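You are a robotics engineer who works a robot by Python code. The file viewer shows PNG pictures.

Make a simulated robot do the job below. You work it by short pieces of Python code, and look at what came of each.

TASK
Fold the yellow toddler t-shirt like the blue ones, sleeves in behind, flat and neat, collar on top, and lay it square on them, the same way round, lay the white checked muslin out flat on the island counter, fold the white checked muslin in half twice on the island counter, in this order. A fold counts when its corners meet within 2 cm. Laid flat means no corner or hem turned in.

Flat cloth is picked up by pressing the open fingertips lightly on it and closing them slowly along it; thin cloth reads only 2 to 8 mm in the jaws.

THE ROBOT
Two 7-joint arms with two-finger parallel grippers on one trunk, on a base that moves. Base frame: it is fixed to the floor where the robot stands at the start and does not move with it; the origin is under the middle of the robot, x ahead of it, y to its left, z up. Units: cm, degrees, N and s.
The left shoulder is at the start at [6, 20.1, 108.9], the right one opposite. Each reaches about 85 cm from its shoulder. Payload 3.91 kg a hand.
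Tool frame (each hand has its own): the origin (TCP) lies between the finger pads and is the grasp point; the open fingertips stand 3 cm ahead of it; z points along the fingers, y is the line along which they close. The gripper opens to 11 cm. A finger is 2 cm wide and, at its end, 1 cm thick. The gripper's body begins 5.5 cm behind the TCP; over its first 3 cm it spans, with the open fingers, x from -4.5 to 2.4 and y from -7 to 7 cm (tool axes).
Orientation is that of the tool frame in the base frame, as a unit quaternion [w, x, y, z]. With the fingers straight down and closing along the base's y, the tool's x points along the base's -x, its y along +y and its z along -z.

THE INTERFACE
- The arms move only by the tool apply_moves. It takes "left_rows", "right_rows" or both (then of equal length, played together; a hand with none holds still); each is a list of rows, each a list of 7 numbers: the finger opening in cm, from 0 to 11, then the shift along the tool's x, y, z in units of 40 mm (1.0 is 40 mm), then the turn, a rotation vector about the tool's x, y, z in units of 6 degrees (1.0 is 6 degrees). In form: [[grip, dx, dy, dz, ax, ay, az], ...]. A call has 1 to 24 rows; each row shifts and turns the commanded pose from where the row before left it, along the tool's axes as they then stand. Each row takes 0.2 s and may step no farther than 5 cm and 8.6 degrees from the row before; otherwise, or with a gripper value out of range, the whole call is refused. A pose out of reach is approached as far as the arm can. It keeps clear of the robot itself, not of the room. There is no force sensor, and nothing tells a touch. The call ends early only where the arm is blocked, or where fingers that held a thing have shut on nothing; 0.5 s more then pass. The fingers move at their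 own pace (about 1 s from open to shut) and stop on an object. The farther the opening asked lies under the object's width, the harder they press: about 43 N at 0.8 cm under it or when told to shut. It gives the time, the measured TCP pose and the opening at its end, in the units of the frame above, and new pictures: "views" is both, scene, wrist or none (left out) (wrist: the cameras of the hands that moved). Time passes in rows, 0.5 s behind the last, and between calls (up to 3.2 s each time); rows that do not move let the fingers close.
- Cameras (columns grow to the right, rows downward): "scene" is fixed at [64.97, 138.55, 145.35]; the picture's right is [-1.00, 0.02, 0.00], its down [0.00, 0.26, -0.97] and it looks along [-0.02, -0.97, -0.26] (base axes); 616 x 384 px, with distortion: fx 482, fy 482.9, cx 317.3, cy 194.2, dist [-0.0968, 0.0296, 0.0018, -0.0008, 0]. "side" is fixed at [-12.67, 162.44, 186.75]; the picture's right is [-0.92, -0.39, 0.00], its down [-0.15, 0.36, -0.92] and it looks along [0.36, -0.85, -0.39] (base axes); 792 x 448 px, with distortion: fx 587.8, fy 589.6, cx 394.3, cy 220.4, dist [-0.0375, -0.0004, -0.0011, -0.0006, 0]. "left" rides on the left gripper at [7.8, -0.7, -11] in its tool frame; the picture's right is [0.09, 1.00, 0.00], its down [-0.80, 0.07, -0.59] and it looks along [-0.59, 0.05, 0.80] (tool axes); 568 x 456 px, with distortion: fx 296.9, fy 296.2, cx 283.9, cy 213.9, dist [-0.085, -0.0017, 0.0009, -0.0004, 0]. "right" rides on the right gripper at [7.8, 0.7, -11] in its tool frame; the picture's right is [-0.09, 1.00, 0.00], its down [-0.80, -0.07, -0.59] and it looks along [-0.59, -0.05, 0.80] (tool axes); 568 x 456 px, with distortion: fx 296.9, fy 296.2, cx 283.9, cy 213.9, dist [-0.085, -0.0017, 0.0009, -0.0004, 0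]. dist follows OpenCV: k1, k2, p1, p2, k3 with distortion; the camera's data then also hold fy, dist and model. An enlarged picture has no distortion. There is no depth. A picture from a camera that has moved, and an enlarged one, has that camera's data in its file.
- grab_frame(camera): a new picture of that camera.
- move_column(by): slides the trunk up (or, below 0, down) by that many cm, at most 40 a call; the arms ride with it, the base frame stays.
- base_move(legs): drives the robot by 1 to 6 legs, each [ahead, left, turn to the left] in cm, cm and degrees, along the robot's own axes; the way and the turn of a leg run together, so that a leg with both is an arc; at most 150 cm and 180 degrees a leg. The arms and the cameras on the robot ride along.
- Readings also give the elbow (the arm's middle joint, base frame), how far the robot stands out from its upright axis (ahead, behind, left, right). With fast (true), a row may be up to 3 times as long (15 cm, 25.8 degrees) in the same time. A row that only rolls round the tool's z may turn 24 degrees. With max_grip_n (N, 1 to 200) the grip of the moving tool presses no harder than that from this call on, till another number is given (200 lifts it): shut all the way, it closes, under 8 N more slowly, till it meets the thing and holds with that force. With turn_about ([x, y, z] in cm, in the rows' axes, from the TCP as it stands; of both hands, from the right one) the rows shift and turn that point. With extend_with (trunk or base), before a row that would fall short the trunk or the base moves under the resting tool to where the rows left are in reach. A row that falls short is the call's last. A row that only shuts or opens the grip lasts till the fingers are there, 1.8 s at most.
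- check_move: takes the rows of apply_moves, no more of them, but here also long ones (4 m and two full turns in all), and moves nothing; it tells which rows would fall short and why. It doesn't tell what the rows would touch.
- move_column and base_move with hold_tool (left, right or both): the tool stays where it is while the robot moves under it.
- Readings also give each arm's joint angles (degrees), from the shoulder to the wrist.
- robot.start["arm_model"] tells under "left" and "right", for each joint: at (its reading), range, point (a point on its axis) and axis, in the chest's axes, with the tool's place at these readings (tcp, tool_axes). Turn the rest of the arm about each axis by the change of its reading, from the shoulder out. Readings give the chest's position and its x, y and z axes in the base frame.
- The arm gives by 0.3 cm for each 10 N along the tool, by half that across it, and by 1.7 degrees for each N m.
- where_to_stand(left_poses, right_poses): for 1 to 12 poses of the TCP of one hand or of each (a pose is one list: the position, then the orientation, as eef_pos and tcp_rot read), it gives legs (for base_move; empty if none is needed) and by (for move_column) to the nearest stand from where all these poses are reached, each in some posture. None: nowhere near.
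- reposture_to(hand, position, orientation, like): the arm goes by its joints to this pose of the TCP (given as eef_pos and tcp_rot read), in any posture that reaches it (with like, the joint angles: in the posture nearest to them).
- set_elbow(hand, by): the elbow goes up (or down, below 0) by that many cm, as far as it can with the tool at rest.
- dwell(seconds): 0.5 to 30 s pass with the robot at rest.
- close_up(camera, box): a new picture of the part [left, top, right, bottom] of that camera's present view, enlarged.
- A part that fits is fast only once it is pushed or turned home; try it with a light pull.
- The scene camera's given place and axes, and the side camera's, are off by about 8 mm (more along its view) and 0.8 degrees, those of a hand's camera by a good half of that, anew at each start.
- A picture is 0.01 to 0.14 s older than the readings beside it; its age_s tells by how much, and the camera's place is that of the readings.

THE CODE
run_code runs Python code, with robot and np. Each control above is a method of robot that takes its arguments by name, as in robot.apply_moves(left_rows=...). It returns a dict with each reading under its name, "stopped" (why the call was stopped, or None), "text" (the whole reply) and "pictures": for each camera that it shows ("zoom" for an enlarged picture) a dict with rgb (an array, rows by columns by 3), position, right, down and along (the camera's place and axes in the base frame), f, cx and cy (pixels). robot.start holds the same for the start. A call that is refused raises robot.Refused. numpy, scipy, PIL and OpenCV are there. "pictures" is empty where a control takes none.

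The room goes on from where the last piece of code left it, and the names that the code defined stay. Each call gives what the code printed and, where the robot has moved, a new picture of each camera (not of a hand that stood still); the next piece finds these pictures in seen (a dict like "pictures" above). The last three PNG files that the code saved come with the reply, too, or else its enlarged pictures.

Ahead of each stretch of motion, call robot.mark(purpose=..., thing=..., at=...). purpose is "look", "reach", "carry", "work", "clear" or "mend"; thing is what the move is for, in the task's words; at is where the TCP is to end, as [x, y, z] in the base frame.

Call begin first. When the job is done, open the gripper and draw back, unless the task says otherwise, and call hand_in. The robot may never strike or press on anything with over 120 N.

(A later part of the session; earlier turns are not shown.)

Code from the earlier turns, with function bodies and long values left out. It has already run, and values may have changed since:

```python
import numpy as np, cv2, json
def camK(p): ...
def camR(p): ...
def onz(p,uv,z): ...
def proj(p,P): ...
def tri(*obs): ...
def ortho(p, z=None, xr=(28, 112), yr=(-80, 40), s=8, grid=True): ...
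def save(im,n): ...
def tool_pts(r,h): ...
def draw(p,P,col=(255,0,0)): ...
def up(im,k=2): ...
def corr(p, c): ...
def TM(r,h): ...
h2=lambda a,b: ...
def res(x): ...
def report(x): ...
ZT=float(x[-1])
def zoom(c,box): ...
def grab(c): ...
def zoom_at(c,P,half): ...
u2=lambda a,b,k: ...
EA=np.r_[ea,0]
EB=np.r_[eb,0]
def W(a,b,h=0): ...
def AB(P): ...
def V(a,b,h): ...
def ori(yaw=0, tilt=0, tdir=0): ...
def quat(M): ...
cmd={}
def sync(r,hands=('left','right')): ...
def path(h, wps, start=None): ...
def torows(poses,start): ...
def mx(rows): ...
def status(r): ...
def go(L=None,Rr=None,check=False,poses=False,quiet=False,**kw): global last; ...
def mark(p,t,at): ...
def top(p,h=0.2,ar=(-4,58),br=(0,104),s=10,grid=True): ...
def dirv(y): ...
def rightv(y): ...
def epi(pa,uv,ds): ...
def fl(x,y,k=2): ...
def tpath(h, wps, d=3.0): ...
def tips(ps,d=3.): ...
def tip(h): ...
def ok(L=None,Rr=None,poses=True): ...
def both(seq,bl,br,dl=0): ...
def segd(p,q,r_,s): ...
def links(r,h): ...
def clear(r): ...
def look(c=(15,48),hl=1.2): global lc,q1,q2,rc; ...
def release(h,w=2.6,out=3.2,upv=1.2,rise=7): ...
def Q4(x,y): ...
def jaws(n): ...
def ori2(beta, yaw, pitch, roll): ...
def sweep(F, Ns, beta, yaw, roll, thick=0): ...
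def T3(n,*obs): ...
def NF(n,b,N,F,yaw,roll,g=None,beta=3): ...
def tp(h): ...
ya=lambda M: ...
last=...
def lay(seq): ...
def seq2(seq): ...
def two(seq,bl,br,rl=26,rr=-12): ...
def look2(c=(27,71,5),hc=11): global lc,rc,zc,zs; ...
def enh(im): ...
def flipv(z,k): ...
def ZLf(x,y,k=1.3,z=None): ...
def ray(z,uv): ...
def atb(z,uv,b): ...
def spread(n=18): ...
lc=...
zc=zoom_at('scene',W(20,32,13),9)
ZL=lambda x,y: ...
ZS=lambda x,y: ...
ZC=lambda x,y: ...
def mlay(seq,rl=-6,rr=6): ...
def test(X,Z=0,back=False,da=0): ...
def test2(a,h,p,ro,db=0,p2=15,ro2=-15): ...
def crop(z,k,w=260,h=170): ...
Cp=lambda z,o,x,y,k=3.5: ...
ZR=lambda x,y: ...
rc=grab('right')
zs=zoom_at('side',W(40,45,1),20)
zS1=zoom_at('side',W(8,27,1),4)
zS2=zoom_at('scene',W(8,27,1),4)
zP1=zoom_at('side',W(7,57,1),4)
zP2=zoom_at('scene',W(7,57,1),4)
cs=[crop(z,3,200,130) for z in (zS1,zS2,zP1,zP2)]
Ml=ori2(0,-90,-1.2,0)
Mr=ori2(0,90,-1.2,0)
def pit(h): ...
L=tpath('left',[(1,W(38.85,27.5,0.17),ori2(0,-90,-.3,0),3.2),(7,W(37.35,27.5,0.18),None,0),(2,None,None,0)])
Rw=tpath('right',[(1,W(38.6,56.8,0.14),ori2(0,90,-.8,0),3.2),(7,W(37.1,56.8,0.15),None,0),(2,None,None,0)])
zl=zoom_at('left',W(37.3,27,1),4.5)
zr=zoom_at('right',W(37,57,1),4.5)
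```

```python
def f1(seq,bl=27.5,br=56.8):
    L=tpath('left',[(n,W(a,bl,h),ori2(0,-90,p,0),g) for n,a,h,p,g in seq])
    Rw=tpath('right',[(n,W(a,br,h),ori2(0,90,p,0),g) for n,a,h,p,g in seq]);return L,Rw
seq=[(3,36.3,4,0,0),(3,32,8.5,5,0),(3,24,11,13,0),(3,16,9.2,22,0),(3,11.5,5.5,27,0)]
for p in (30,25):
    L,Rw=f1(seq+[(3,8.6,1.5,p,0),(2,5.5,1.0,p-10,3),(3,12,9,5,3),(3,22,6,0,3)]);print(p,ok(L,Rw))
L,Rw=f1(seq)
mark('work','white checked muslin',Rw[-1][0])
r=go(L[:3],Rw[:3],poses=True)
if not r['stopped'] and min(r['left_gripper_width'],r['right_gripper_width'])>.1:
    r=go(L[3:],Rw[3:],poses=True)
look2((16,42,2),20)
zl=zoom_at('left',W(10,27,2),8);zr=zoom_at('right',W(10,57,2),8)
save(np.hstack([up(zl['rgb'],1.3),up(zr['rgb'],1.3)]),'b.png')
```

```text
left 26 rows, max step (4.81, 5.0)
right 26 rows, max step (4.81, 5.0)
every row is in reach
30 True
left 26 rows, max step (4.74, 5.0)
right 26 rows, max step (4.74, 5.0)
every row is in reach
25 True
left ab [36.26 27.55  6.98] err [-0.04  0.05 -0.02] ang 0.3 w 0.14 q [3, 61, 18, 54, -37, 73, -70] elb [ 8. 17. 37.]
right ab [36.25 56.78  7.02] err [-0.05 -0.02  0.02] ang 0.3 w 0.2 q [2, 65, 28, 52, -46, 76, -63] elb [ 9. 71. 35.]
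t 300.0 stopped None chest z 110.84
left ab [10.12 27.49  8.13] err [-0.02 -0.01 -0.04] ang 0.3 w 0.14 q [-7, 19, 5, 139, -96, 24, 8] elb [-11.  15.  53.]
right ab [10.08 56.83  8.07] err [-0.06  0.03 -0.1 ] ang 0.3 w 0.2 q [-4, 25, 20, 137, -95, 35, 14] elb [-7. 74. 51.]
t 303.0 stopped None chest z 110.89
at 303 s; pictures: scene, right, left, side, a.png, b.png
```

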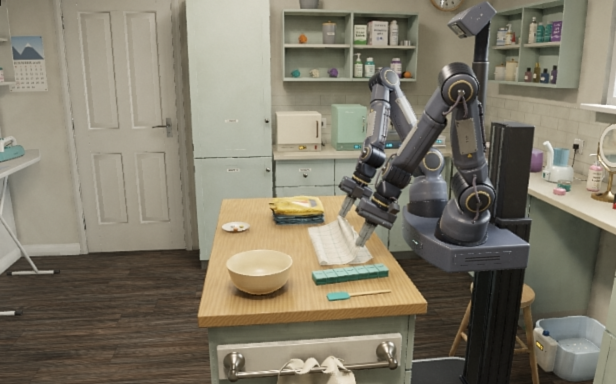

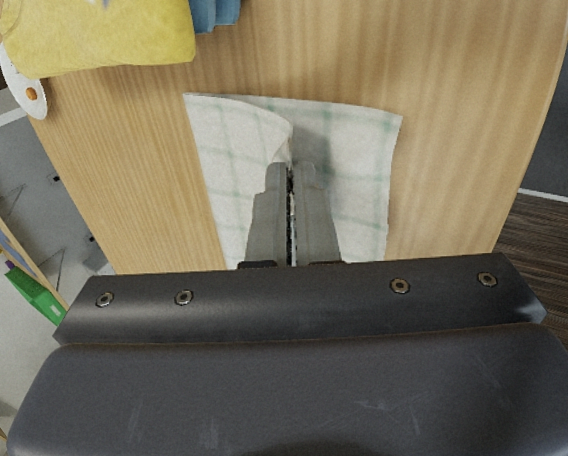

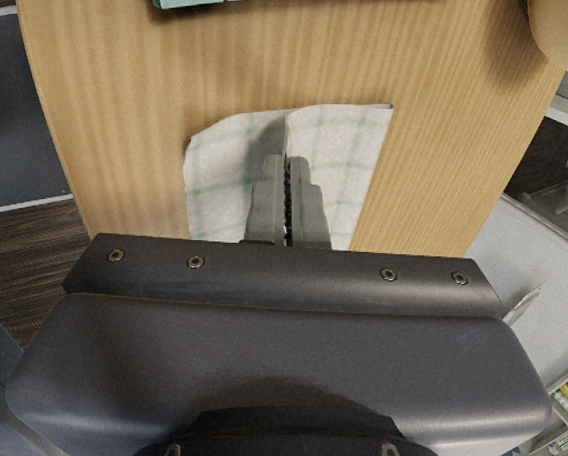

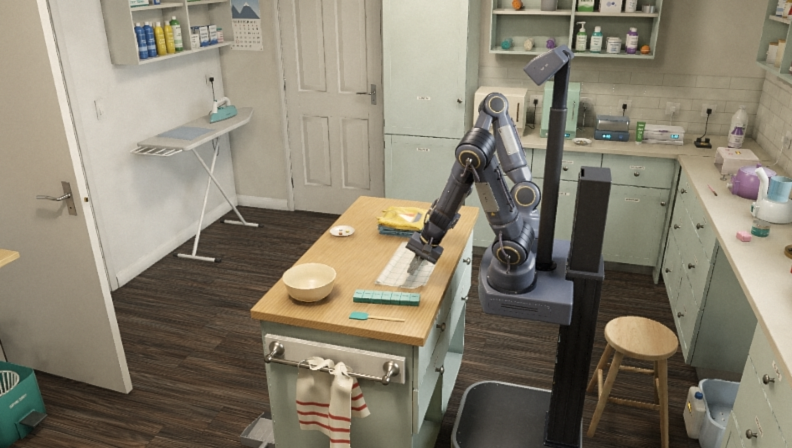

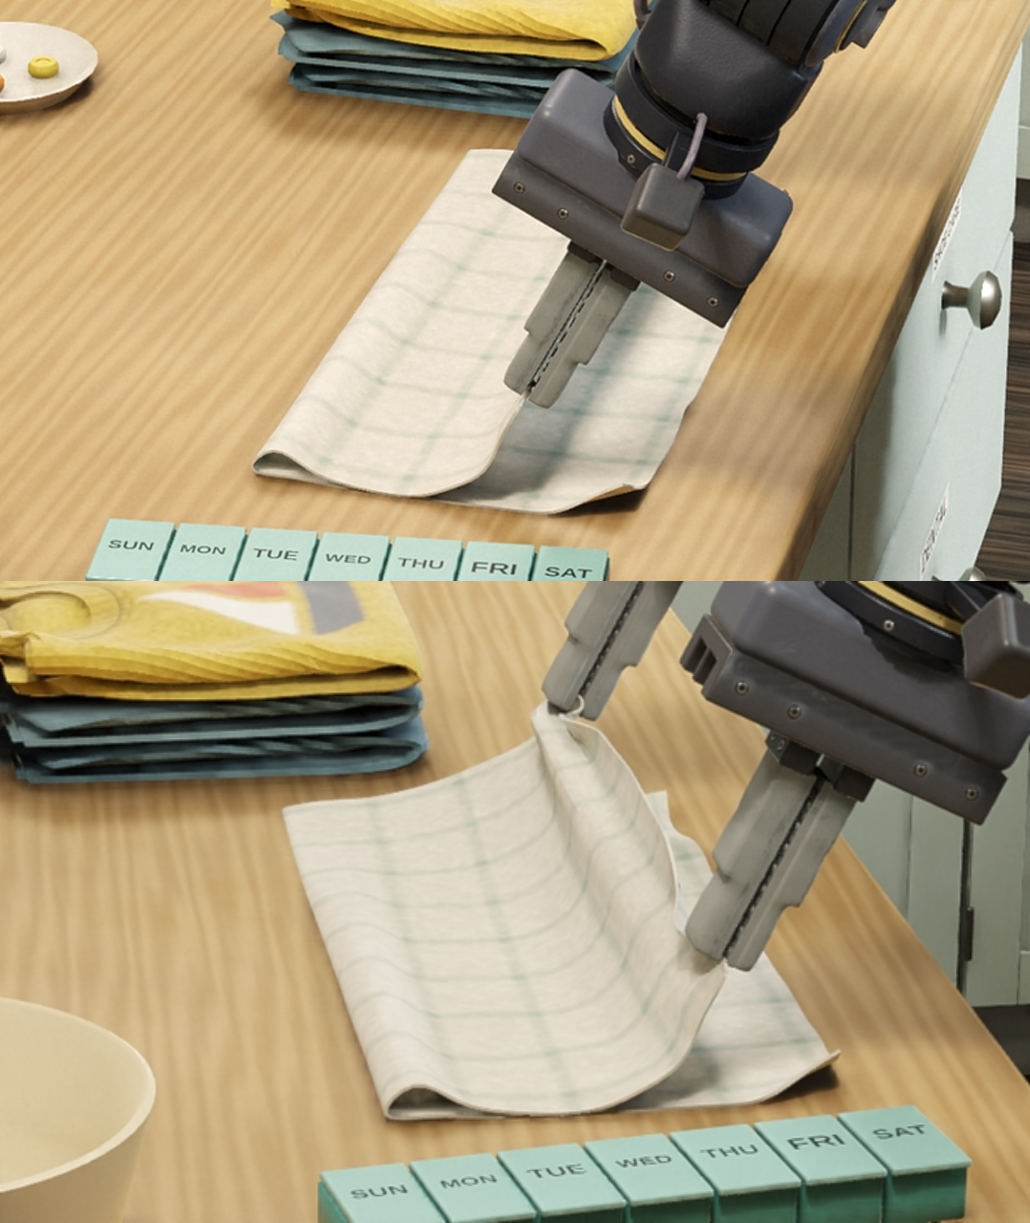

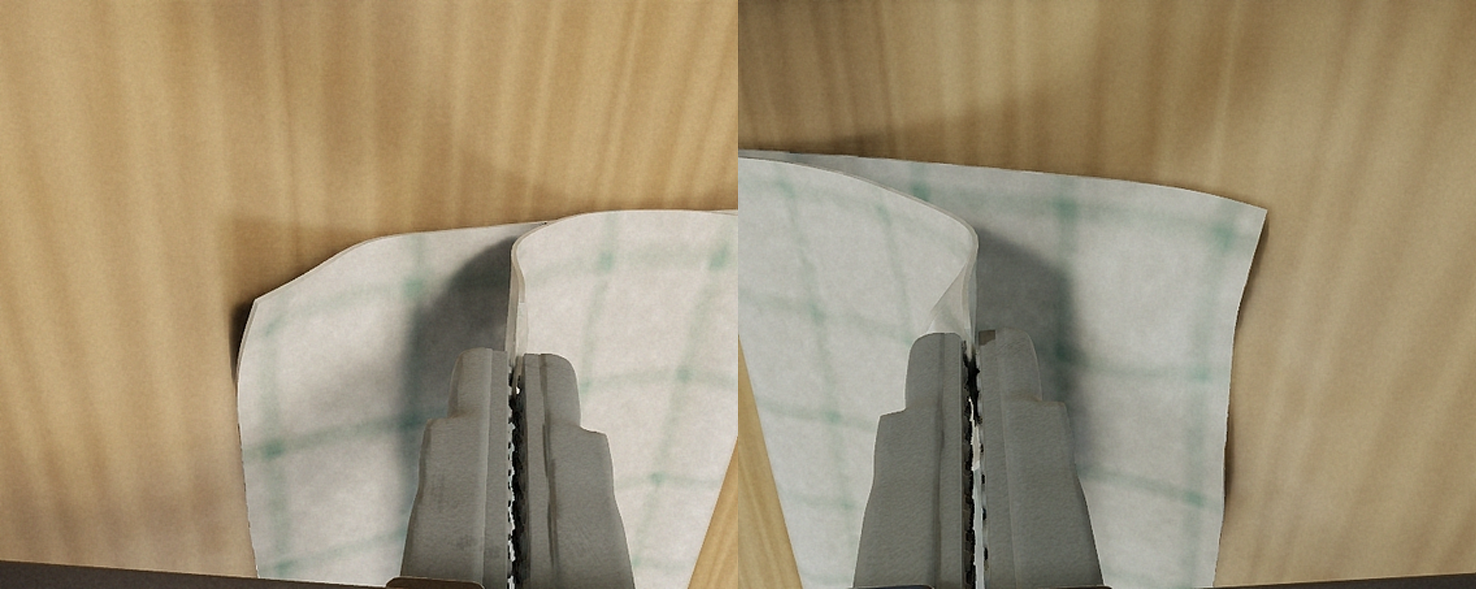

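```python
print('S',AB(onz(zl,u2(255,300,1.3),ZT+1.8)),AB(onz(zl,u2(240,440,1.3),ZT+.5)),'P',AB(onz(zr,u2(1266-738,209,1.3),ZT+1.1)),AB(onz(zr,u2(1224-738,440,1.3),ZT+.55)))
L=tpath('left',[(2,W(9.2,27.5,3.2),ori2(0,-90,29,0),0),(3,W(7.9,27.5,1.35),ori2(0,-90,29,0),0)])
Rw=tpath('right',[(2,W(9.5,56.8,3.2),ori2(0,90,29,0),0),(3,W(8.2,56.8,1.4),ori2(0,90,29,0),0)])
if ok(L,Rw):
    mark('work','white checked muslin',Rw[-1][0])
    r=go(L,Rw,poses=True)
    look2((15,42,2),20)
    zl=zoom_at('left',W(9,27,1),6);zr=zoom_at('right',W(9,57,1),6)
    save(np.hstack([up(zl['rgb'],1.3),up(zr['rgb'],1.3)]),'b.png')
    save(np.hstack([top(lc,.7,(2,26),(20,40),26),top(rc,.7,(2,26),(44,64),26)]),'c.png')
```

```text
S [ 7.28 26.53  1.8 ] [ 6.8  30.66  0.5 ] P [ 6.78 59.19  1.1 ] [ 6.98 53.18  0.55]
left 5 rows, max step (1.94, 1.0)
right 5 rows, max step (1.83, 1.0)
every row is in reach
left ab [ 6.42 27.44  4.  ] err [-0.02 -0.06  0.03] ang 0.3 w 0.14 q [0, 28, 10, 148, -131, 35, 42] elb [-6. 14. 50.]
right ab [ 6.63 56.78  3.94] err [-0.12 -0.02 -0.08] ang 0.4 w 0.2 q [-3, 35, 21, 145, -119, 44, 40] elb [-2. 73. 48.]
t 304.8 stopped None chest z 110.89
at 305 s; pictures: scene, right, left, side, a.png, b.png, c.png
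```

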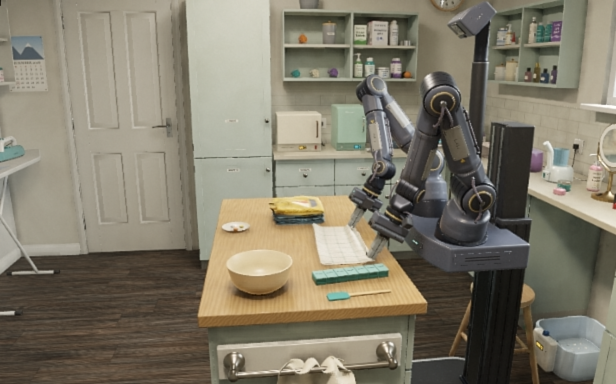

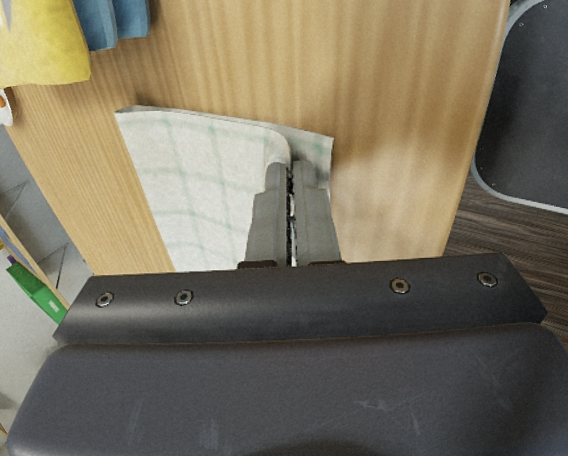

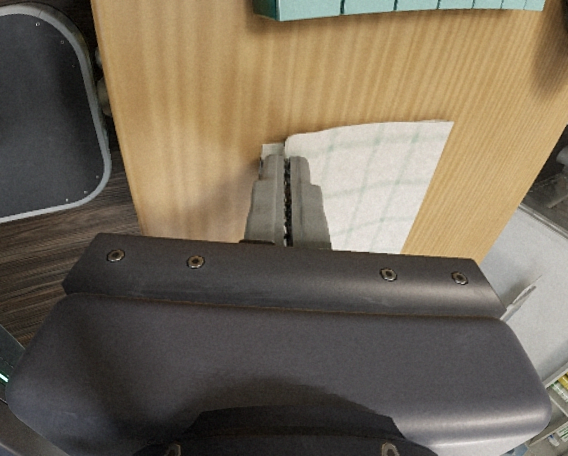

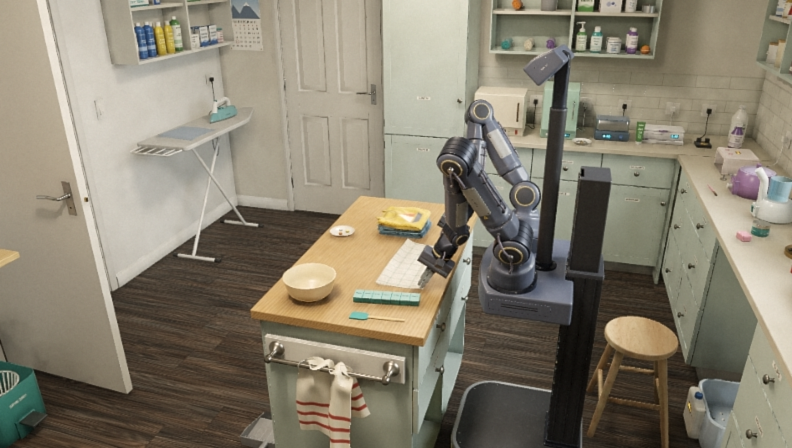

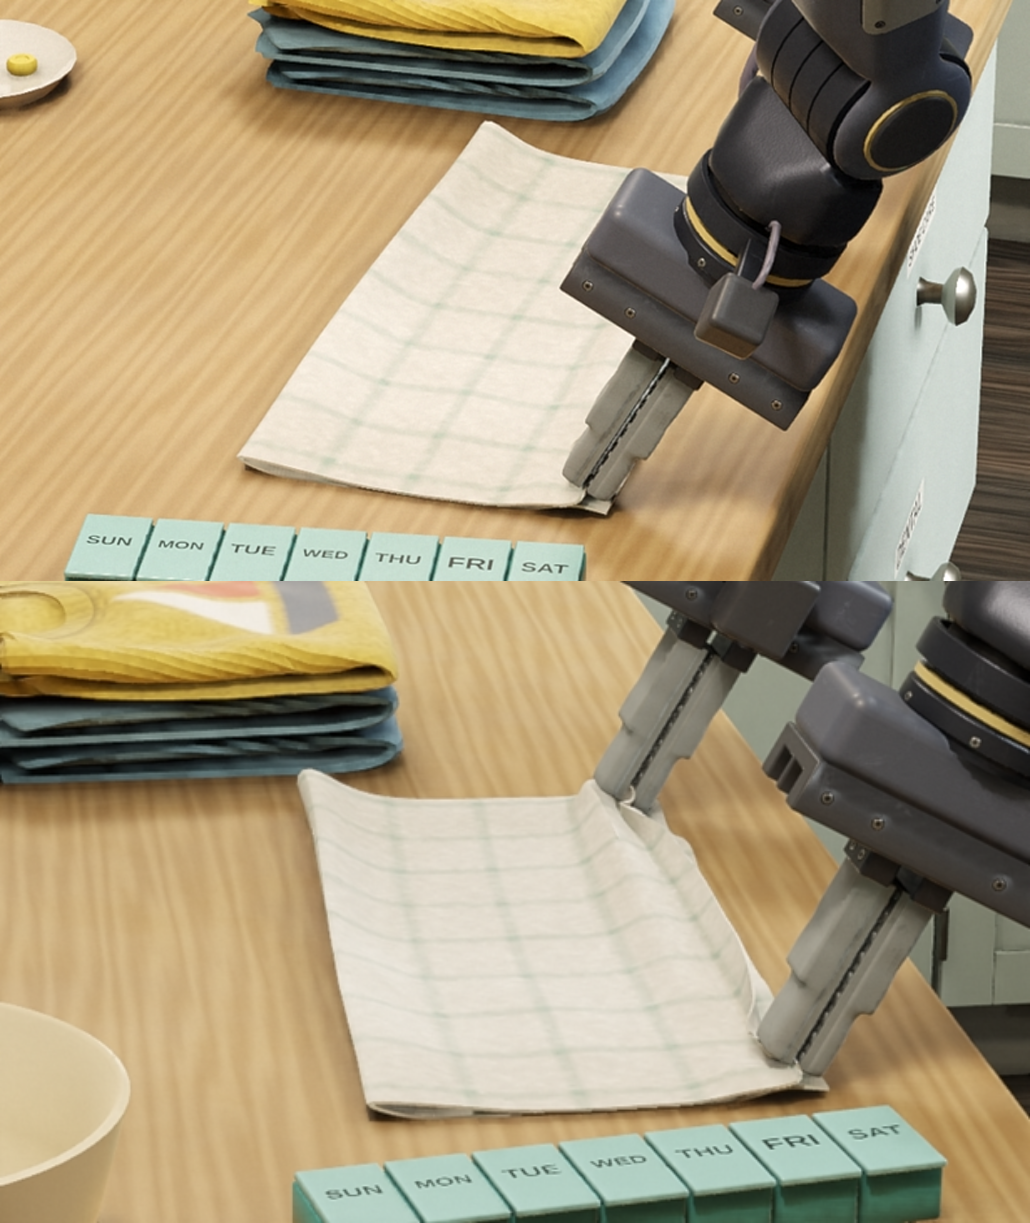

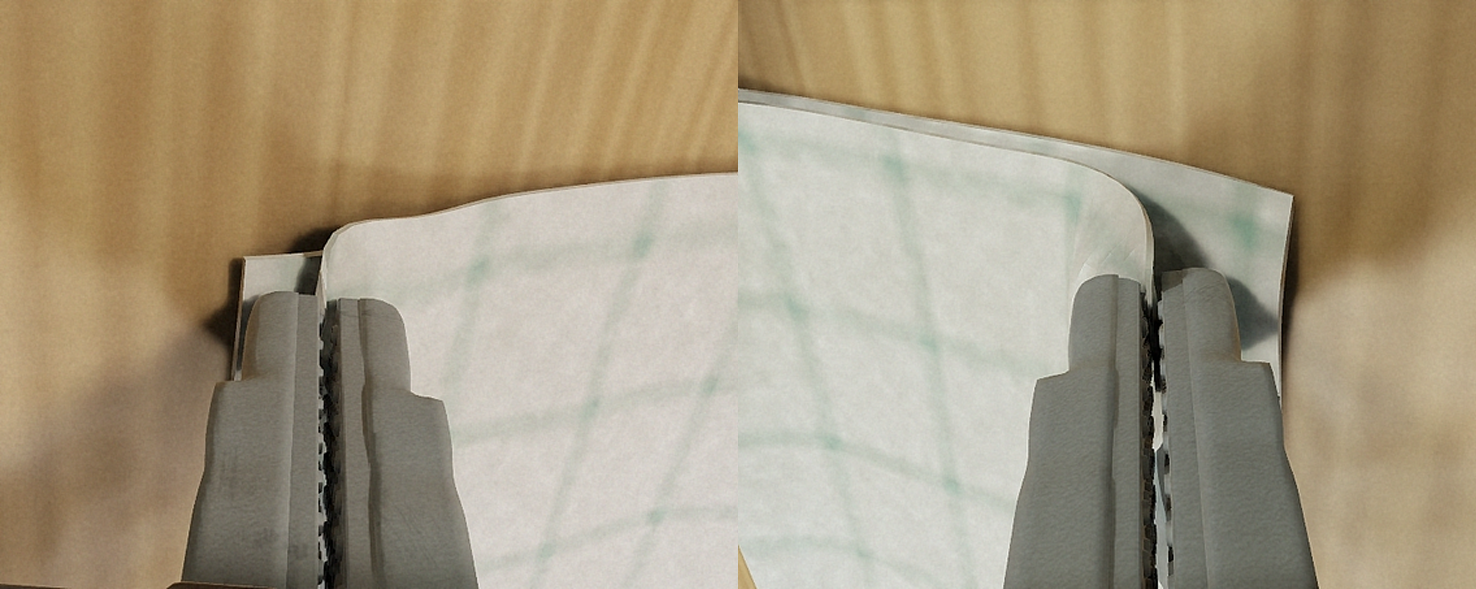

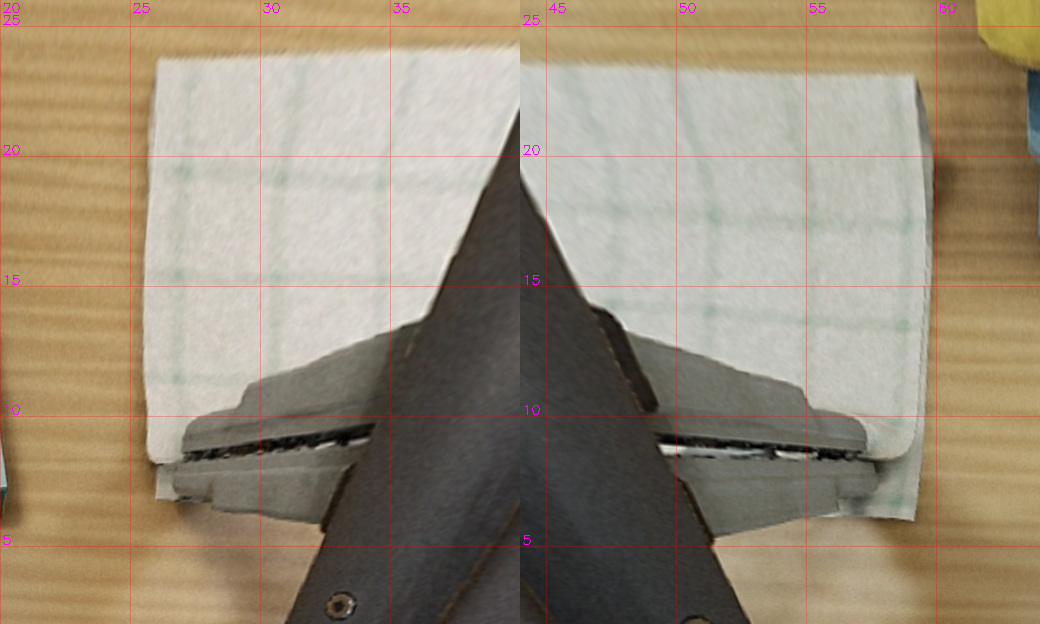

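```python
save(enh(np.vstack([top(zs,.65,(2,27),(22,64),24),top(zc,.65,(2,27),(22,64),24)])),'c.png')
z3=zoom_at('scene',W(9,56,1),4);c3,o3=crop(z3,3.5);save(c3,'a.png')
```

```text
at 305 s; pictures: c.png, a.png
```

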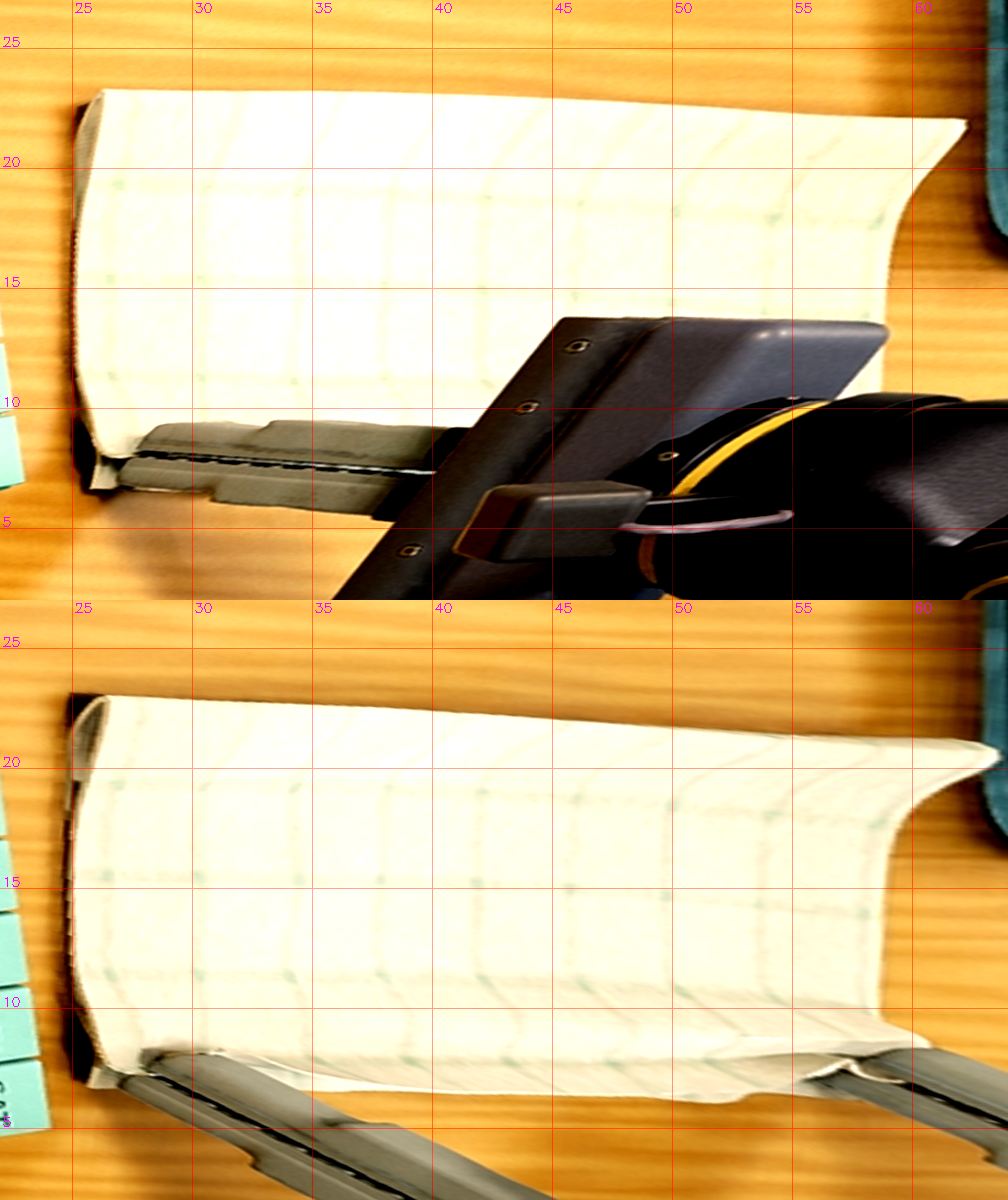

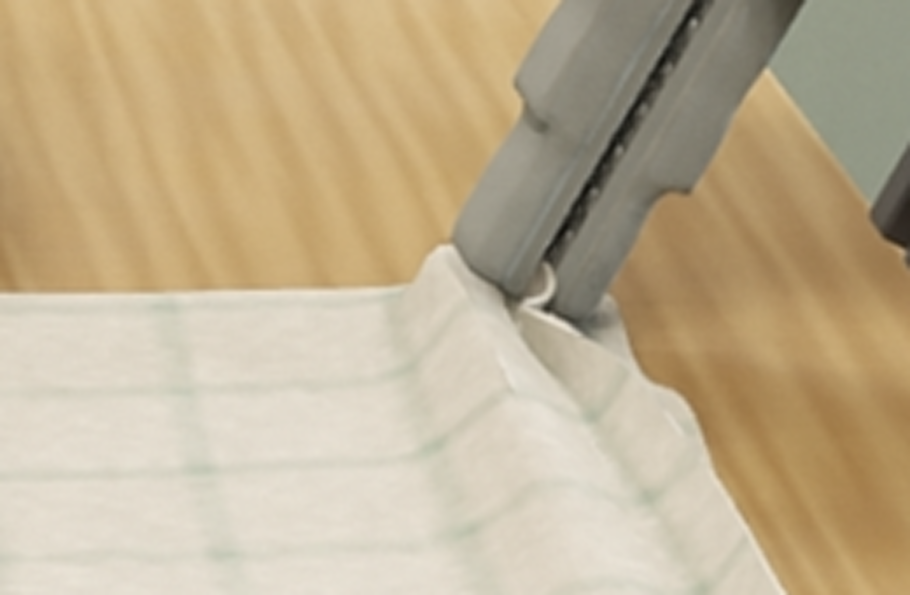

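```python
Rw=tpath('right',[(3,W(11.8,56.9,4.6),None,0),(3,W(9.3,57.0,1.5),None,0)])
mark('work','white checked muslin',Rw[-1][0])
r=go(None,Rw,poses=True)
look2((15,42,2),20)
save(np.vstack([top(zs,.65,(2,27),(22,64),24),top(zc,.65,(2,27),(22,64),24)]),'c.png')
save(top(rc,.7,(2,26),(44,64),30),'b.png')
```

```text
left ab [ 6.4  27.51  3.98] err [-0.04  0.01  0.01] ang 0.4 w 0.14 q [0, 28, 10, 148, -131, 35, 42] elb [-6. 14. 50.]
right ab [ 7.83 57.04  3.98] err [-0.02  0.04 -0.14] ang 0.4 w 0.2 q [-2, 35, 20, 143, -119, 42, 38] elb [-3. 73. 49.]
t 307.0 stopped None chest z 110.89
at 307 s; pictures: scene, right, side, a.png, c.png, b.png
```

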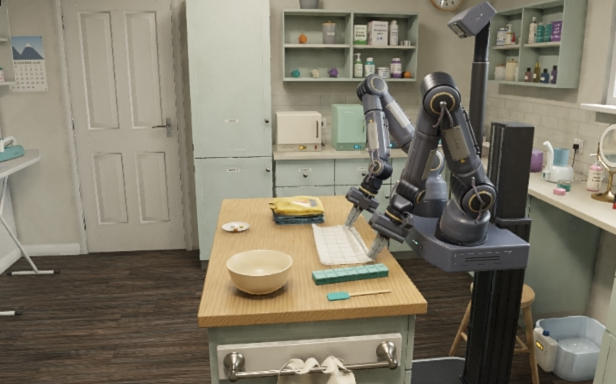

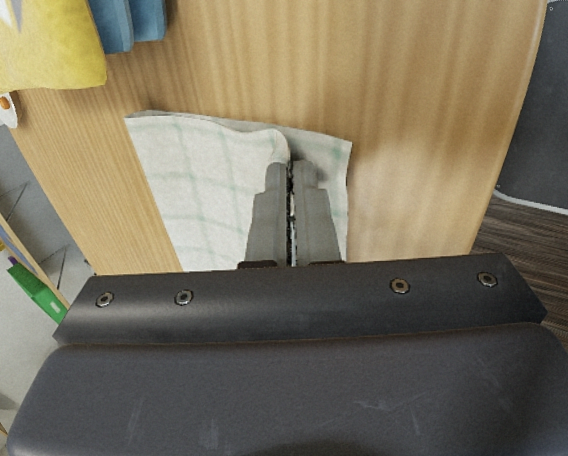

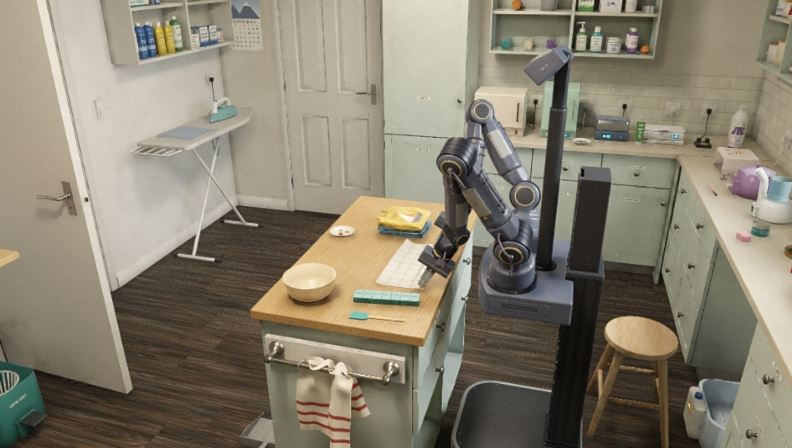

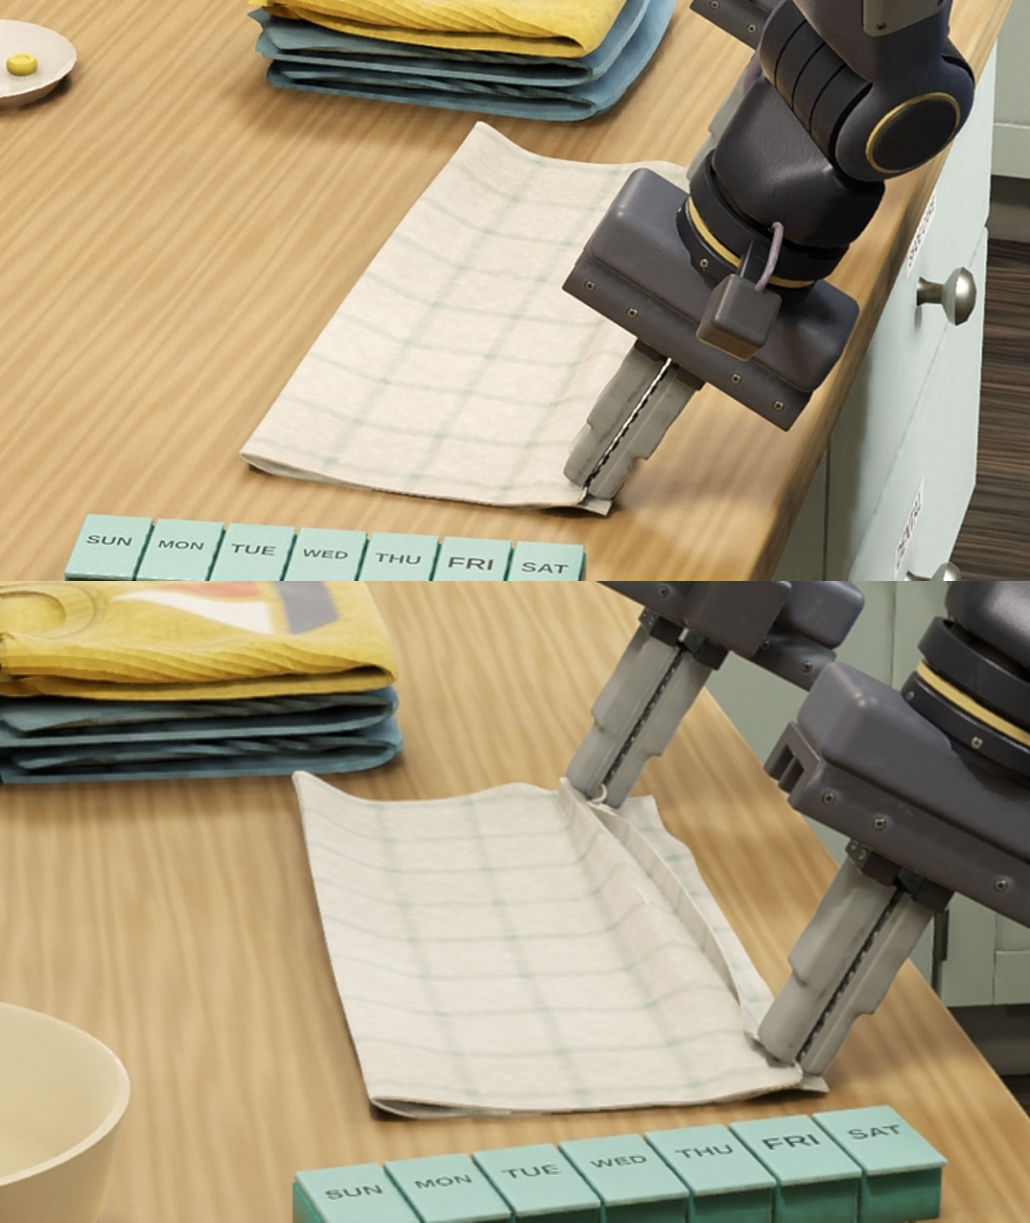

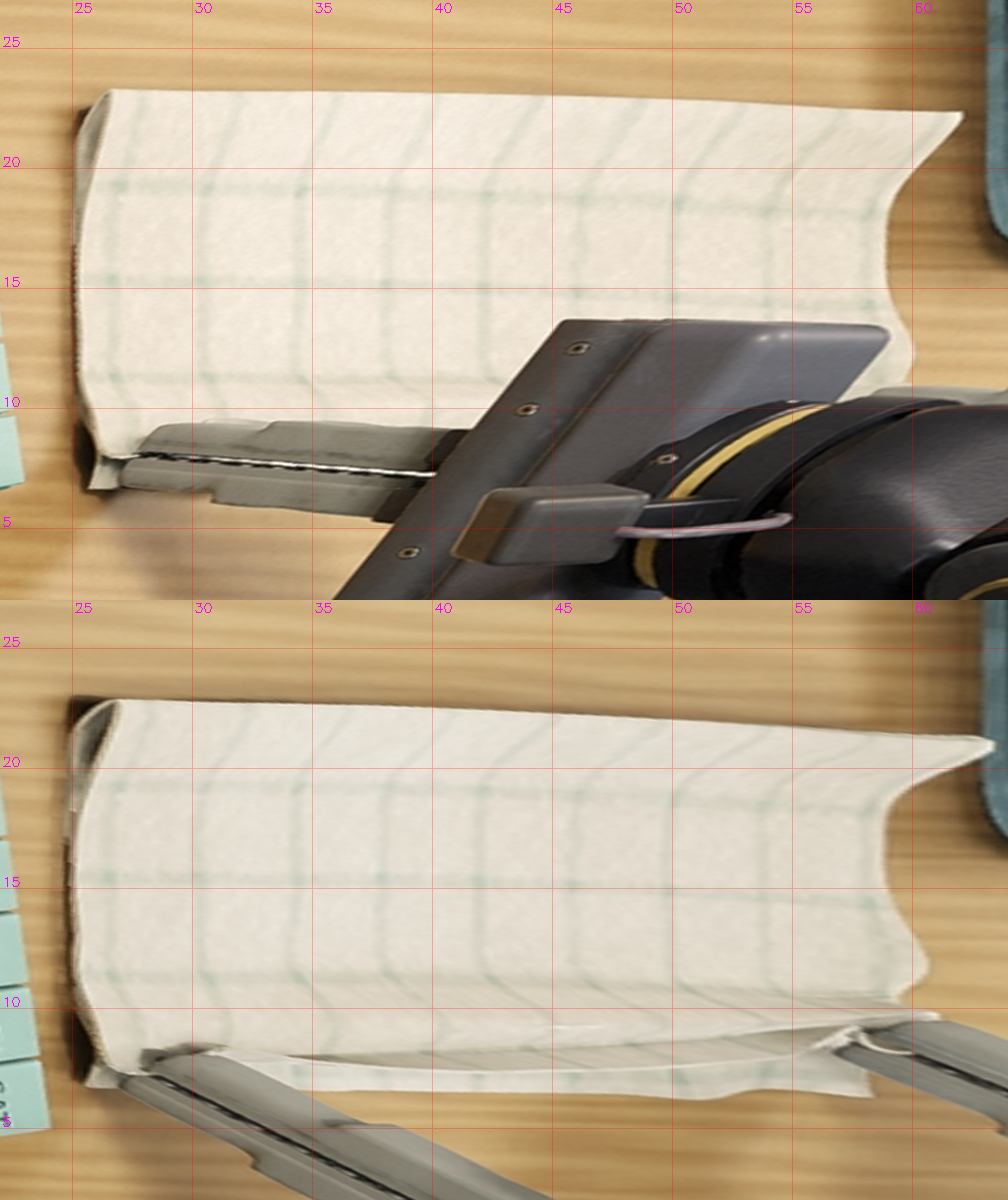

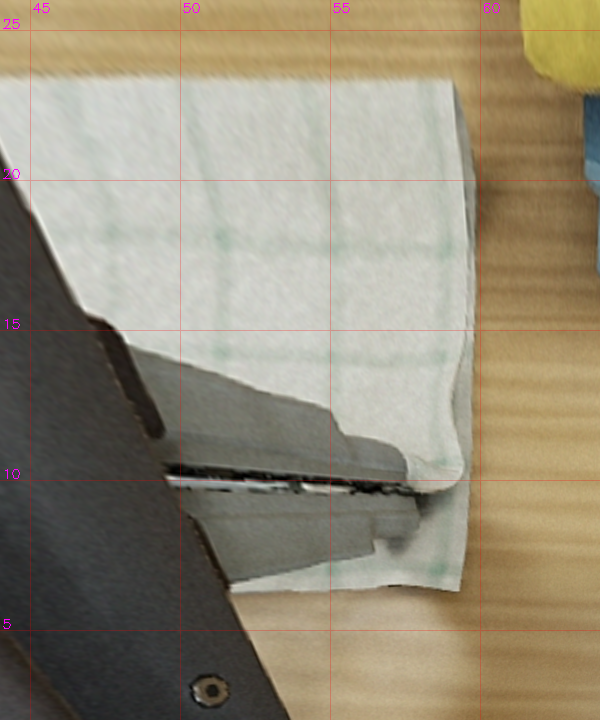

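```python
print(tip('left'),tip('right'))
cmd['left'][2]=0.5;cmd['right'][2]=0.5
SMOOTH=False
L=tpath('left',[(1,W(7.8,27.5,1.4),ori2(0,-90,27,0),1.3),(2,W(6.9,27.4,1.3),ori2(0,-90,14,0),2.4),(2,W(5.5,27.2,1.0),ori2(0,-90,2,0),2.4),(1,W(5.3,27.1,0.48),ori2(0,-90,0,0),2.4),(1,None,None,2.4),(3,W(6.5,27,5.5),None,3)])
Rw=tpath('right',[(1,W(9.2,57,1.55),ori2(0,90,27,0),1.3),(3,W(8.1,57,1.7),ori2(0,90,12,0),3.0),(4,W(7.5,57,5),ori2(0,90,2,0),3.0)])
SMOOTH=True
if ok(L,Rw):
    mark('clear','white checked muslin',Rw[-1][0])
    r=go(L,Rw,poses=True)
    look2((15,42,2),20)
    zl=zoom_at('left',W(8,27,1),5);zr=zoom_at('right',W(8,57,1),5)
    save(np.hstack([up(zl['rgb'],1.3),up(zr['rgb'],1.3)]),'b.png')
    save(np.hstack([top(lc,.7,(2,26),(20,40),26),top(rc,.7,(2,26),(44,64),26)]),'c.png')
```

```text
[ 7.86 27.53  1.36] [ 9.29 57.04  1.36]
left 10 rows, max step (1.72, 6.5)
right 10 rows, max step (0.85, 5.0)
every row is in reach
left ab [ 6.38 27.01  8.54] err [-0.12  0.01  0.04] ang 0.2 w 2.86 q [4, 20, 16, 128, -38, 44, -48] elb [-10.  13.  52.]
right ab [ 7.36 57.01  7.87] err [-0.04  0.01 -0.13] ang 0.2 w 3.03 q [6, 28, 28, 126, -48, 46, -31] elb [-6. 76. 50.]
t 309.4 stopped None chest z 110.89
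at 309 s; pictures: scene, right, left, side, a.png, b.png, c.png
```

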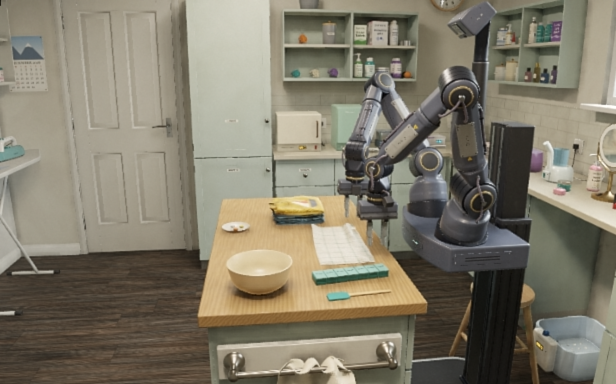

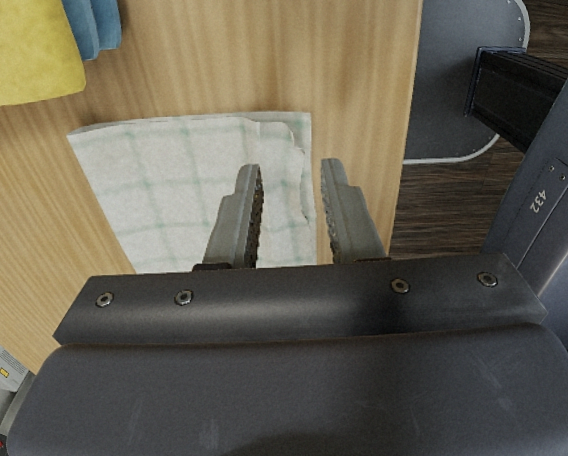

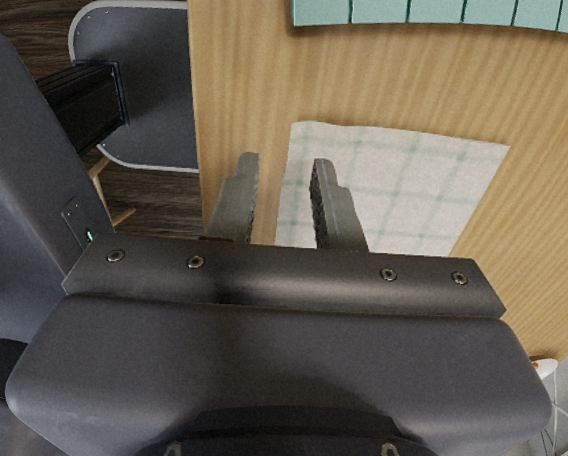

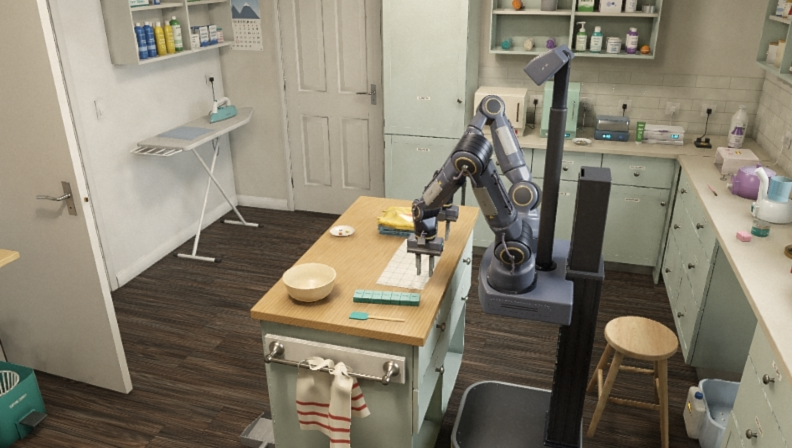

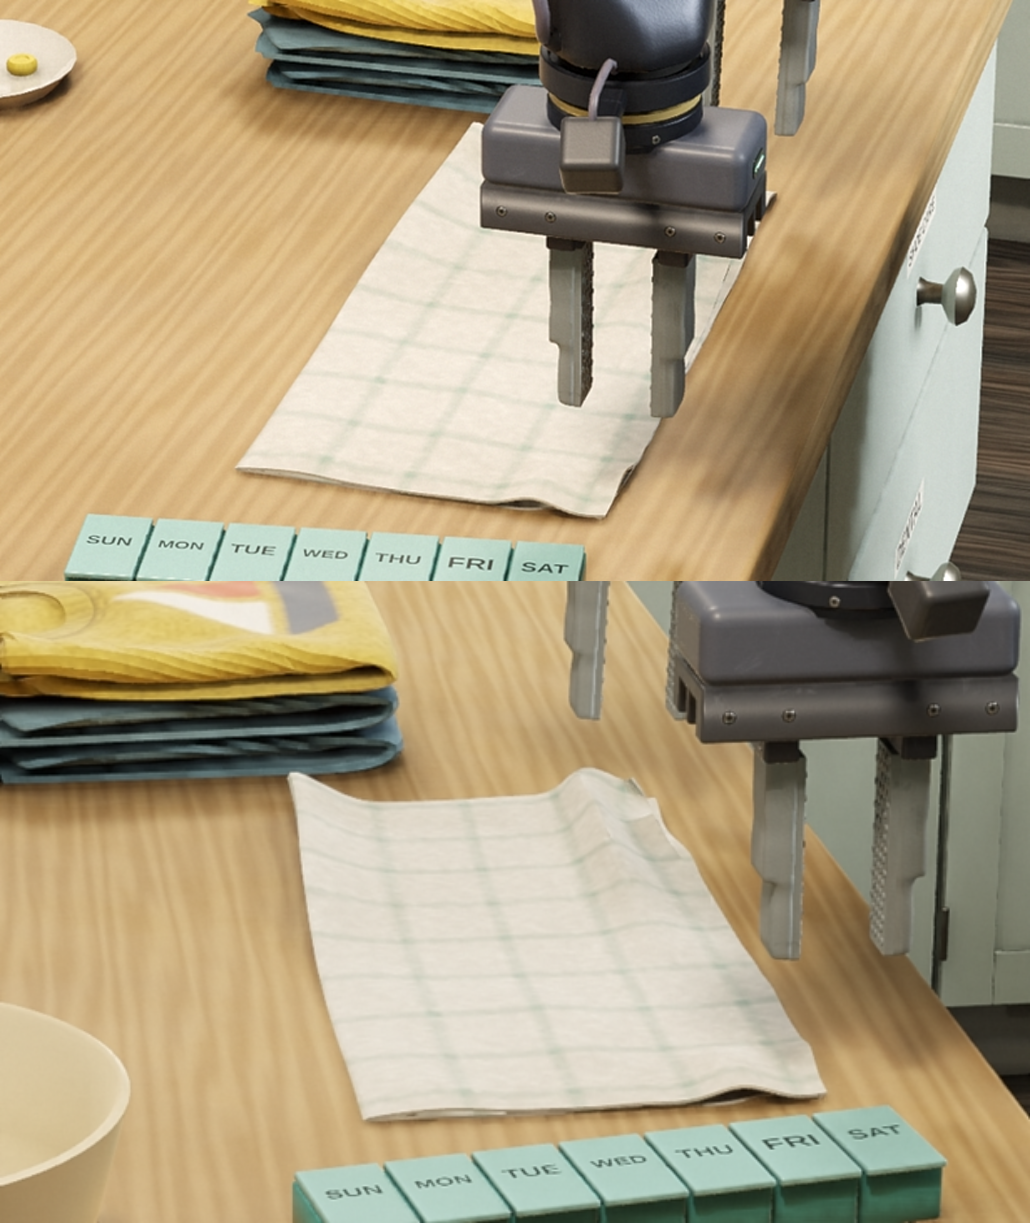

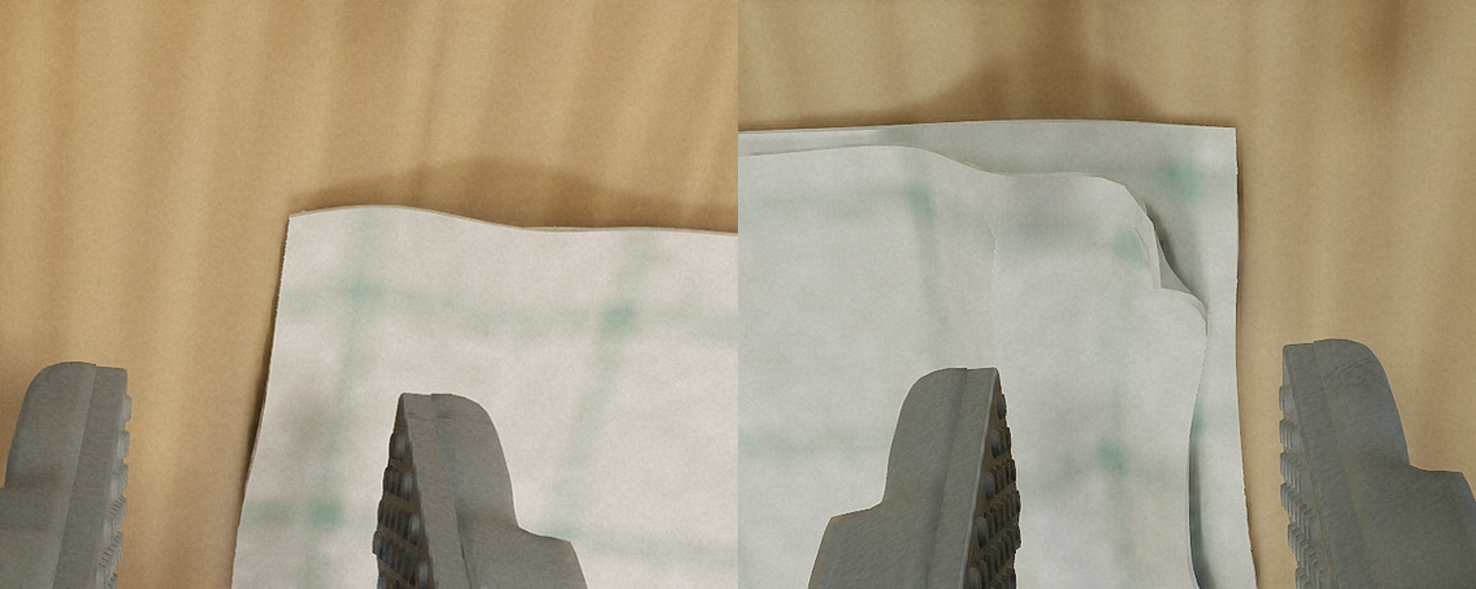

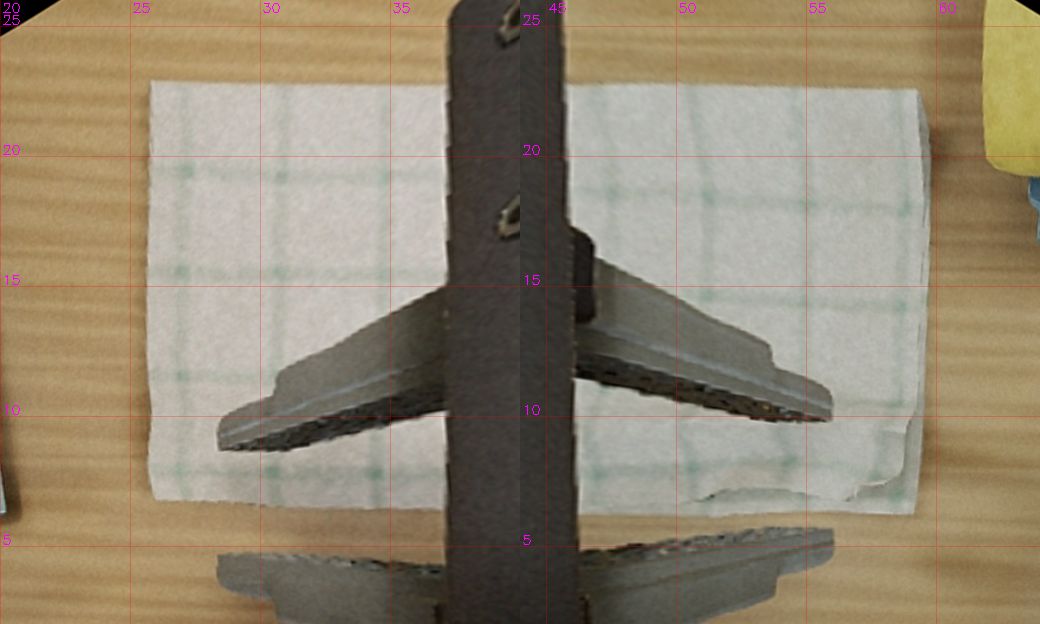

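```python
zr=zoom_at('right',W(8,57.5,1.5),3);z3=zoom_at('scene',W(8,57,1.5),4);c3,o3=crop(z3,4,220,150)
save(up(zr['rgb'],1.7),'b.png');save(c3,'a.png')
```

```text
at 309 s; pictures: b.png, a.png
```

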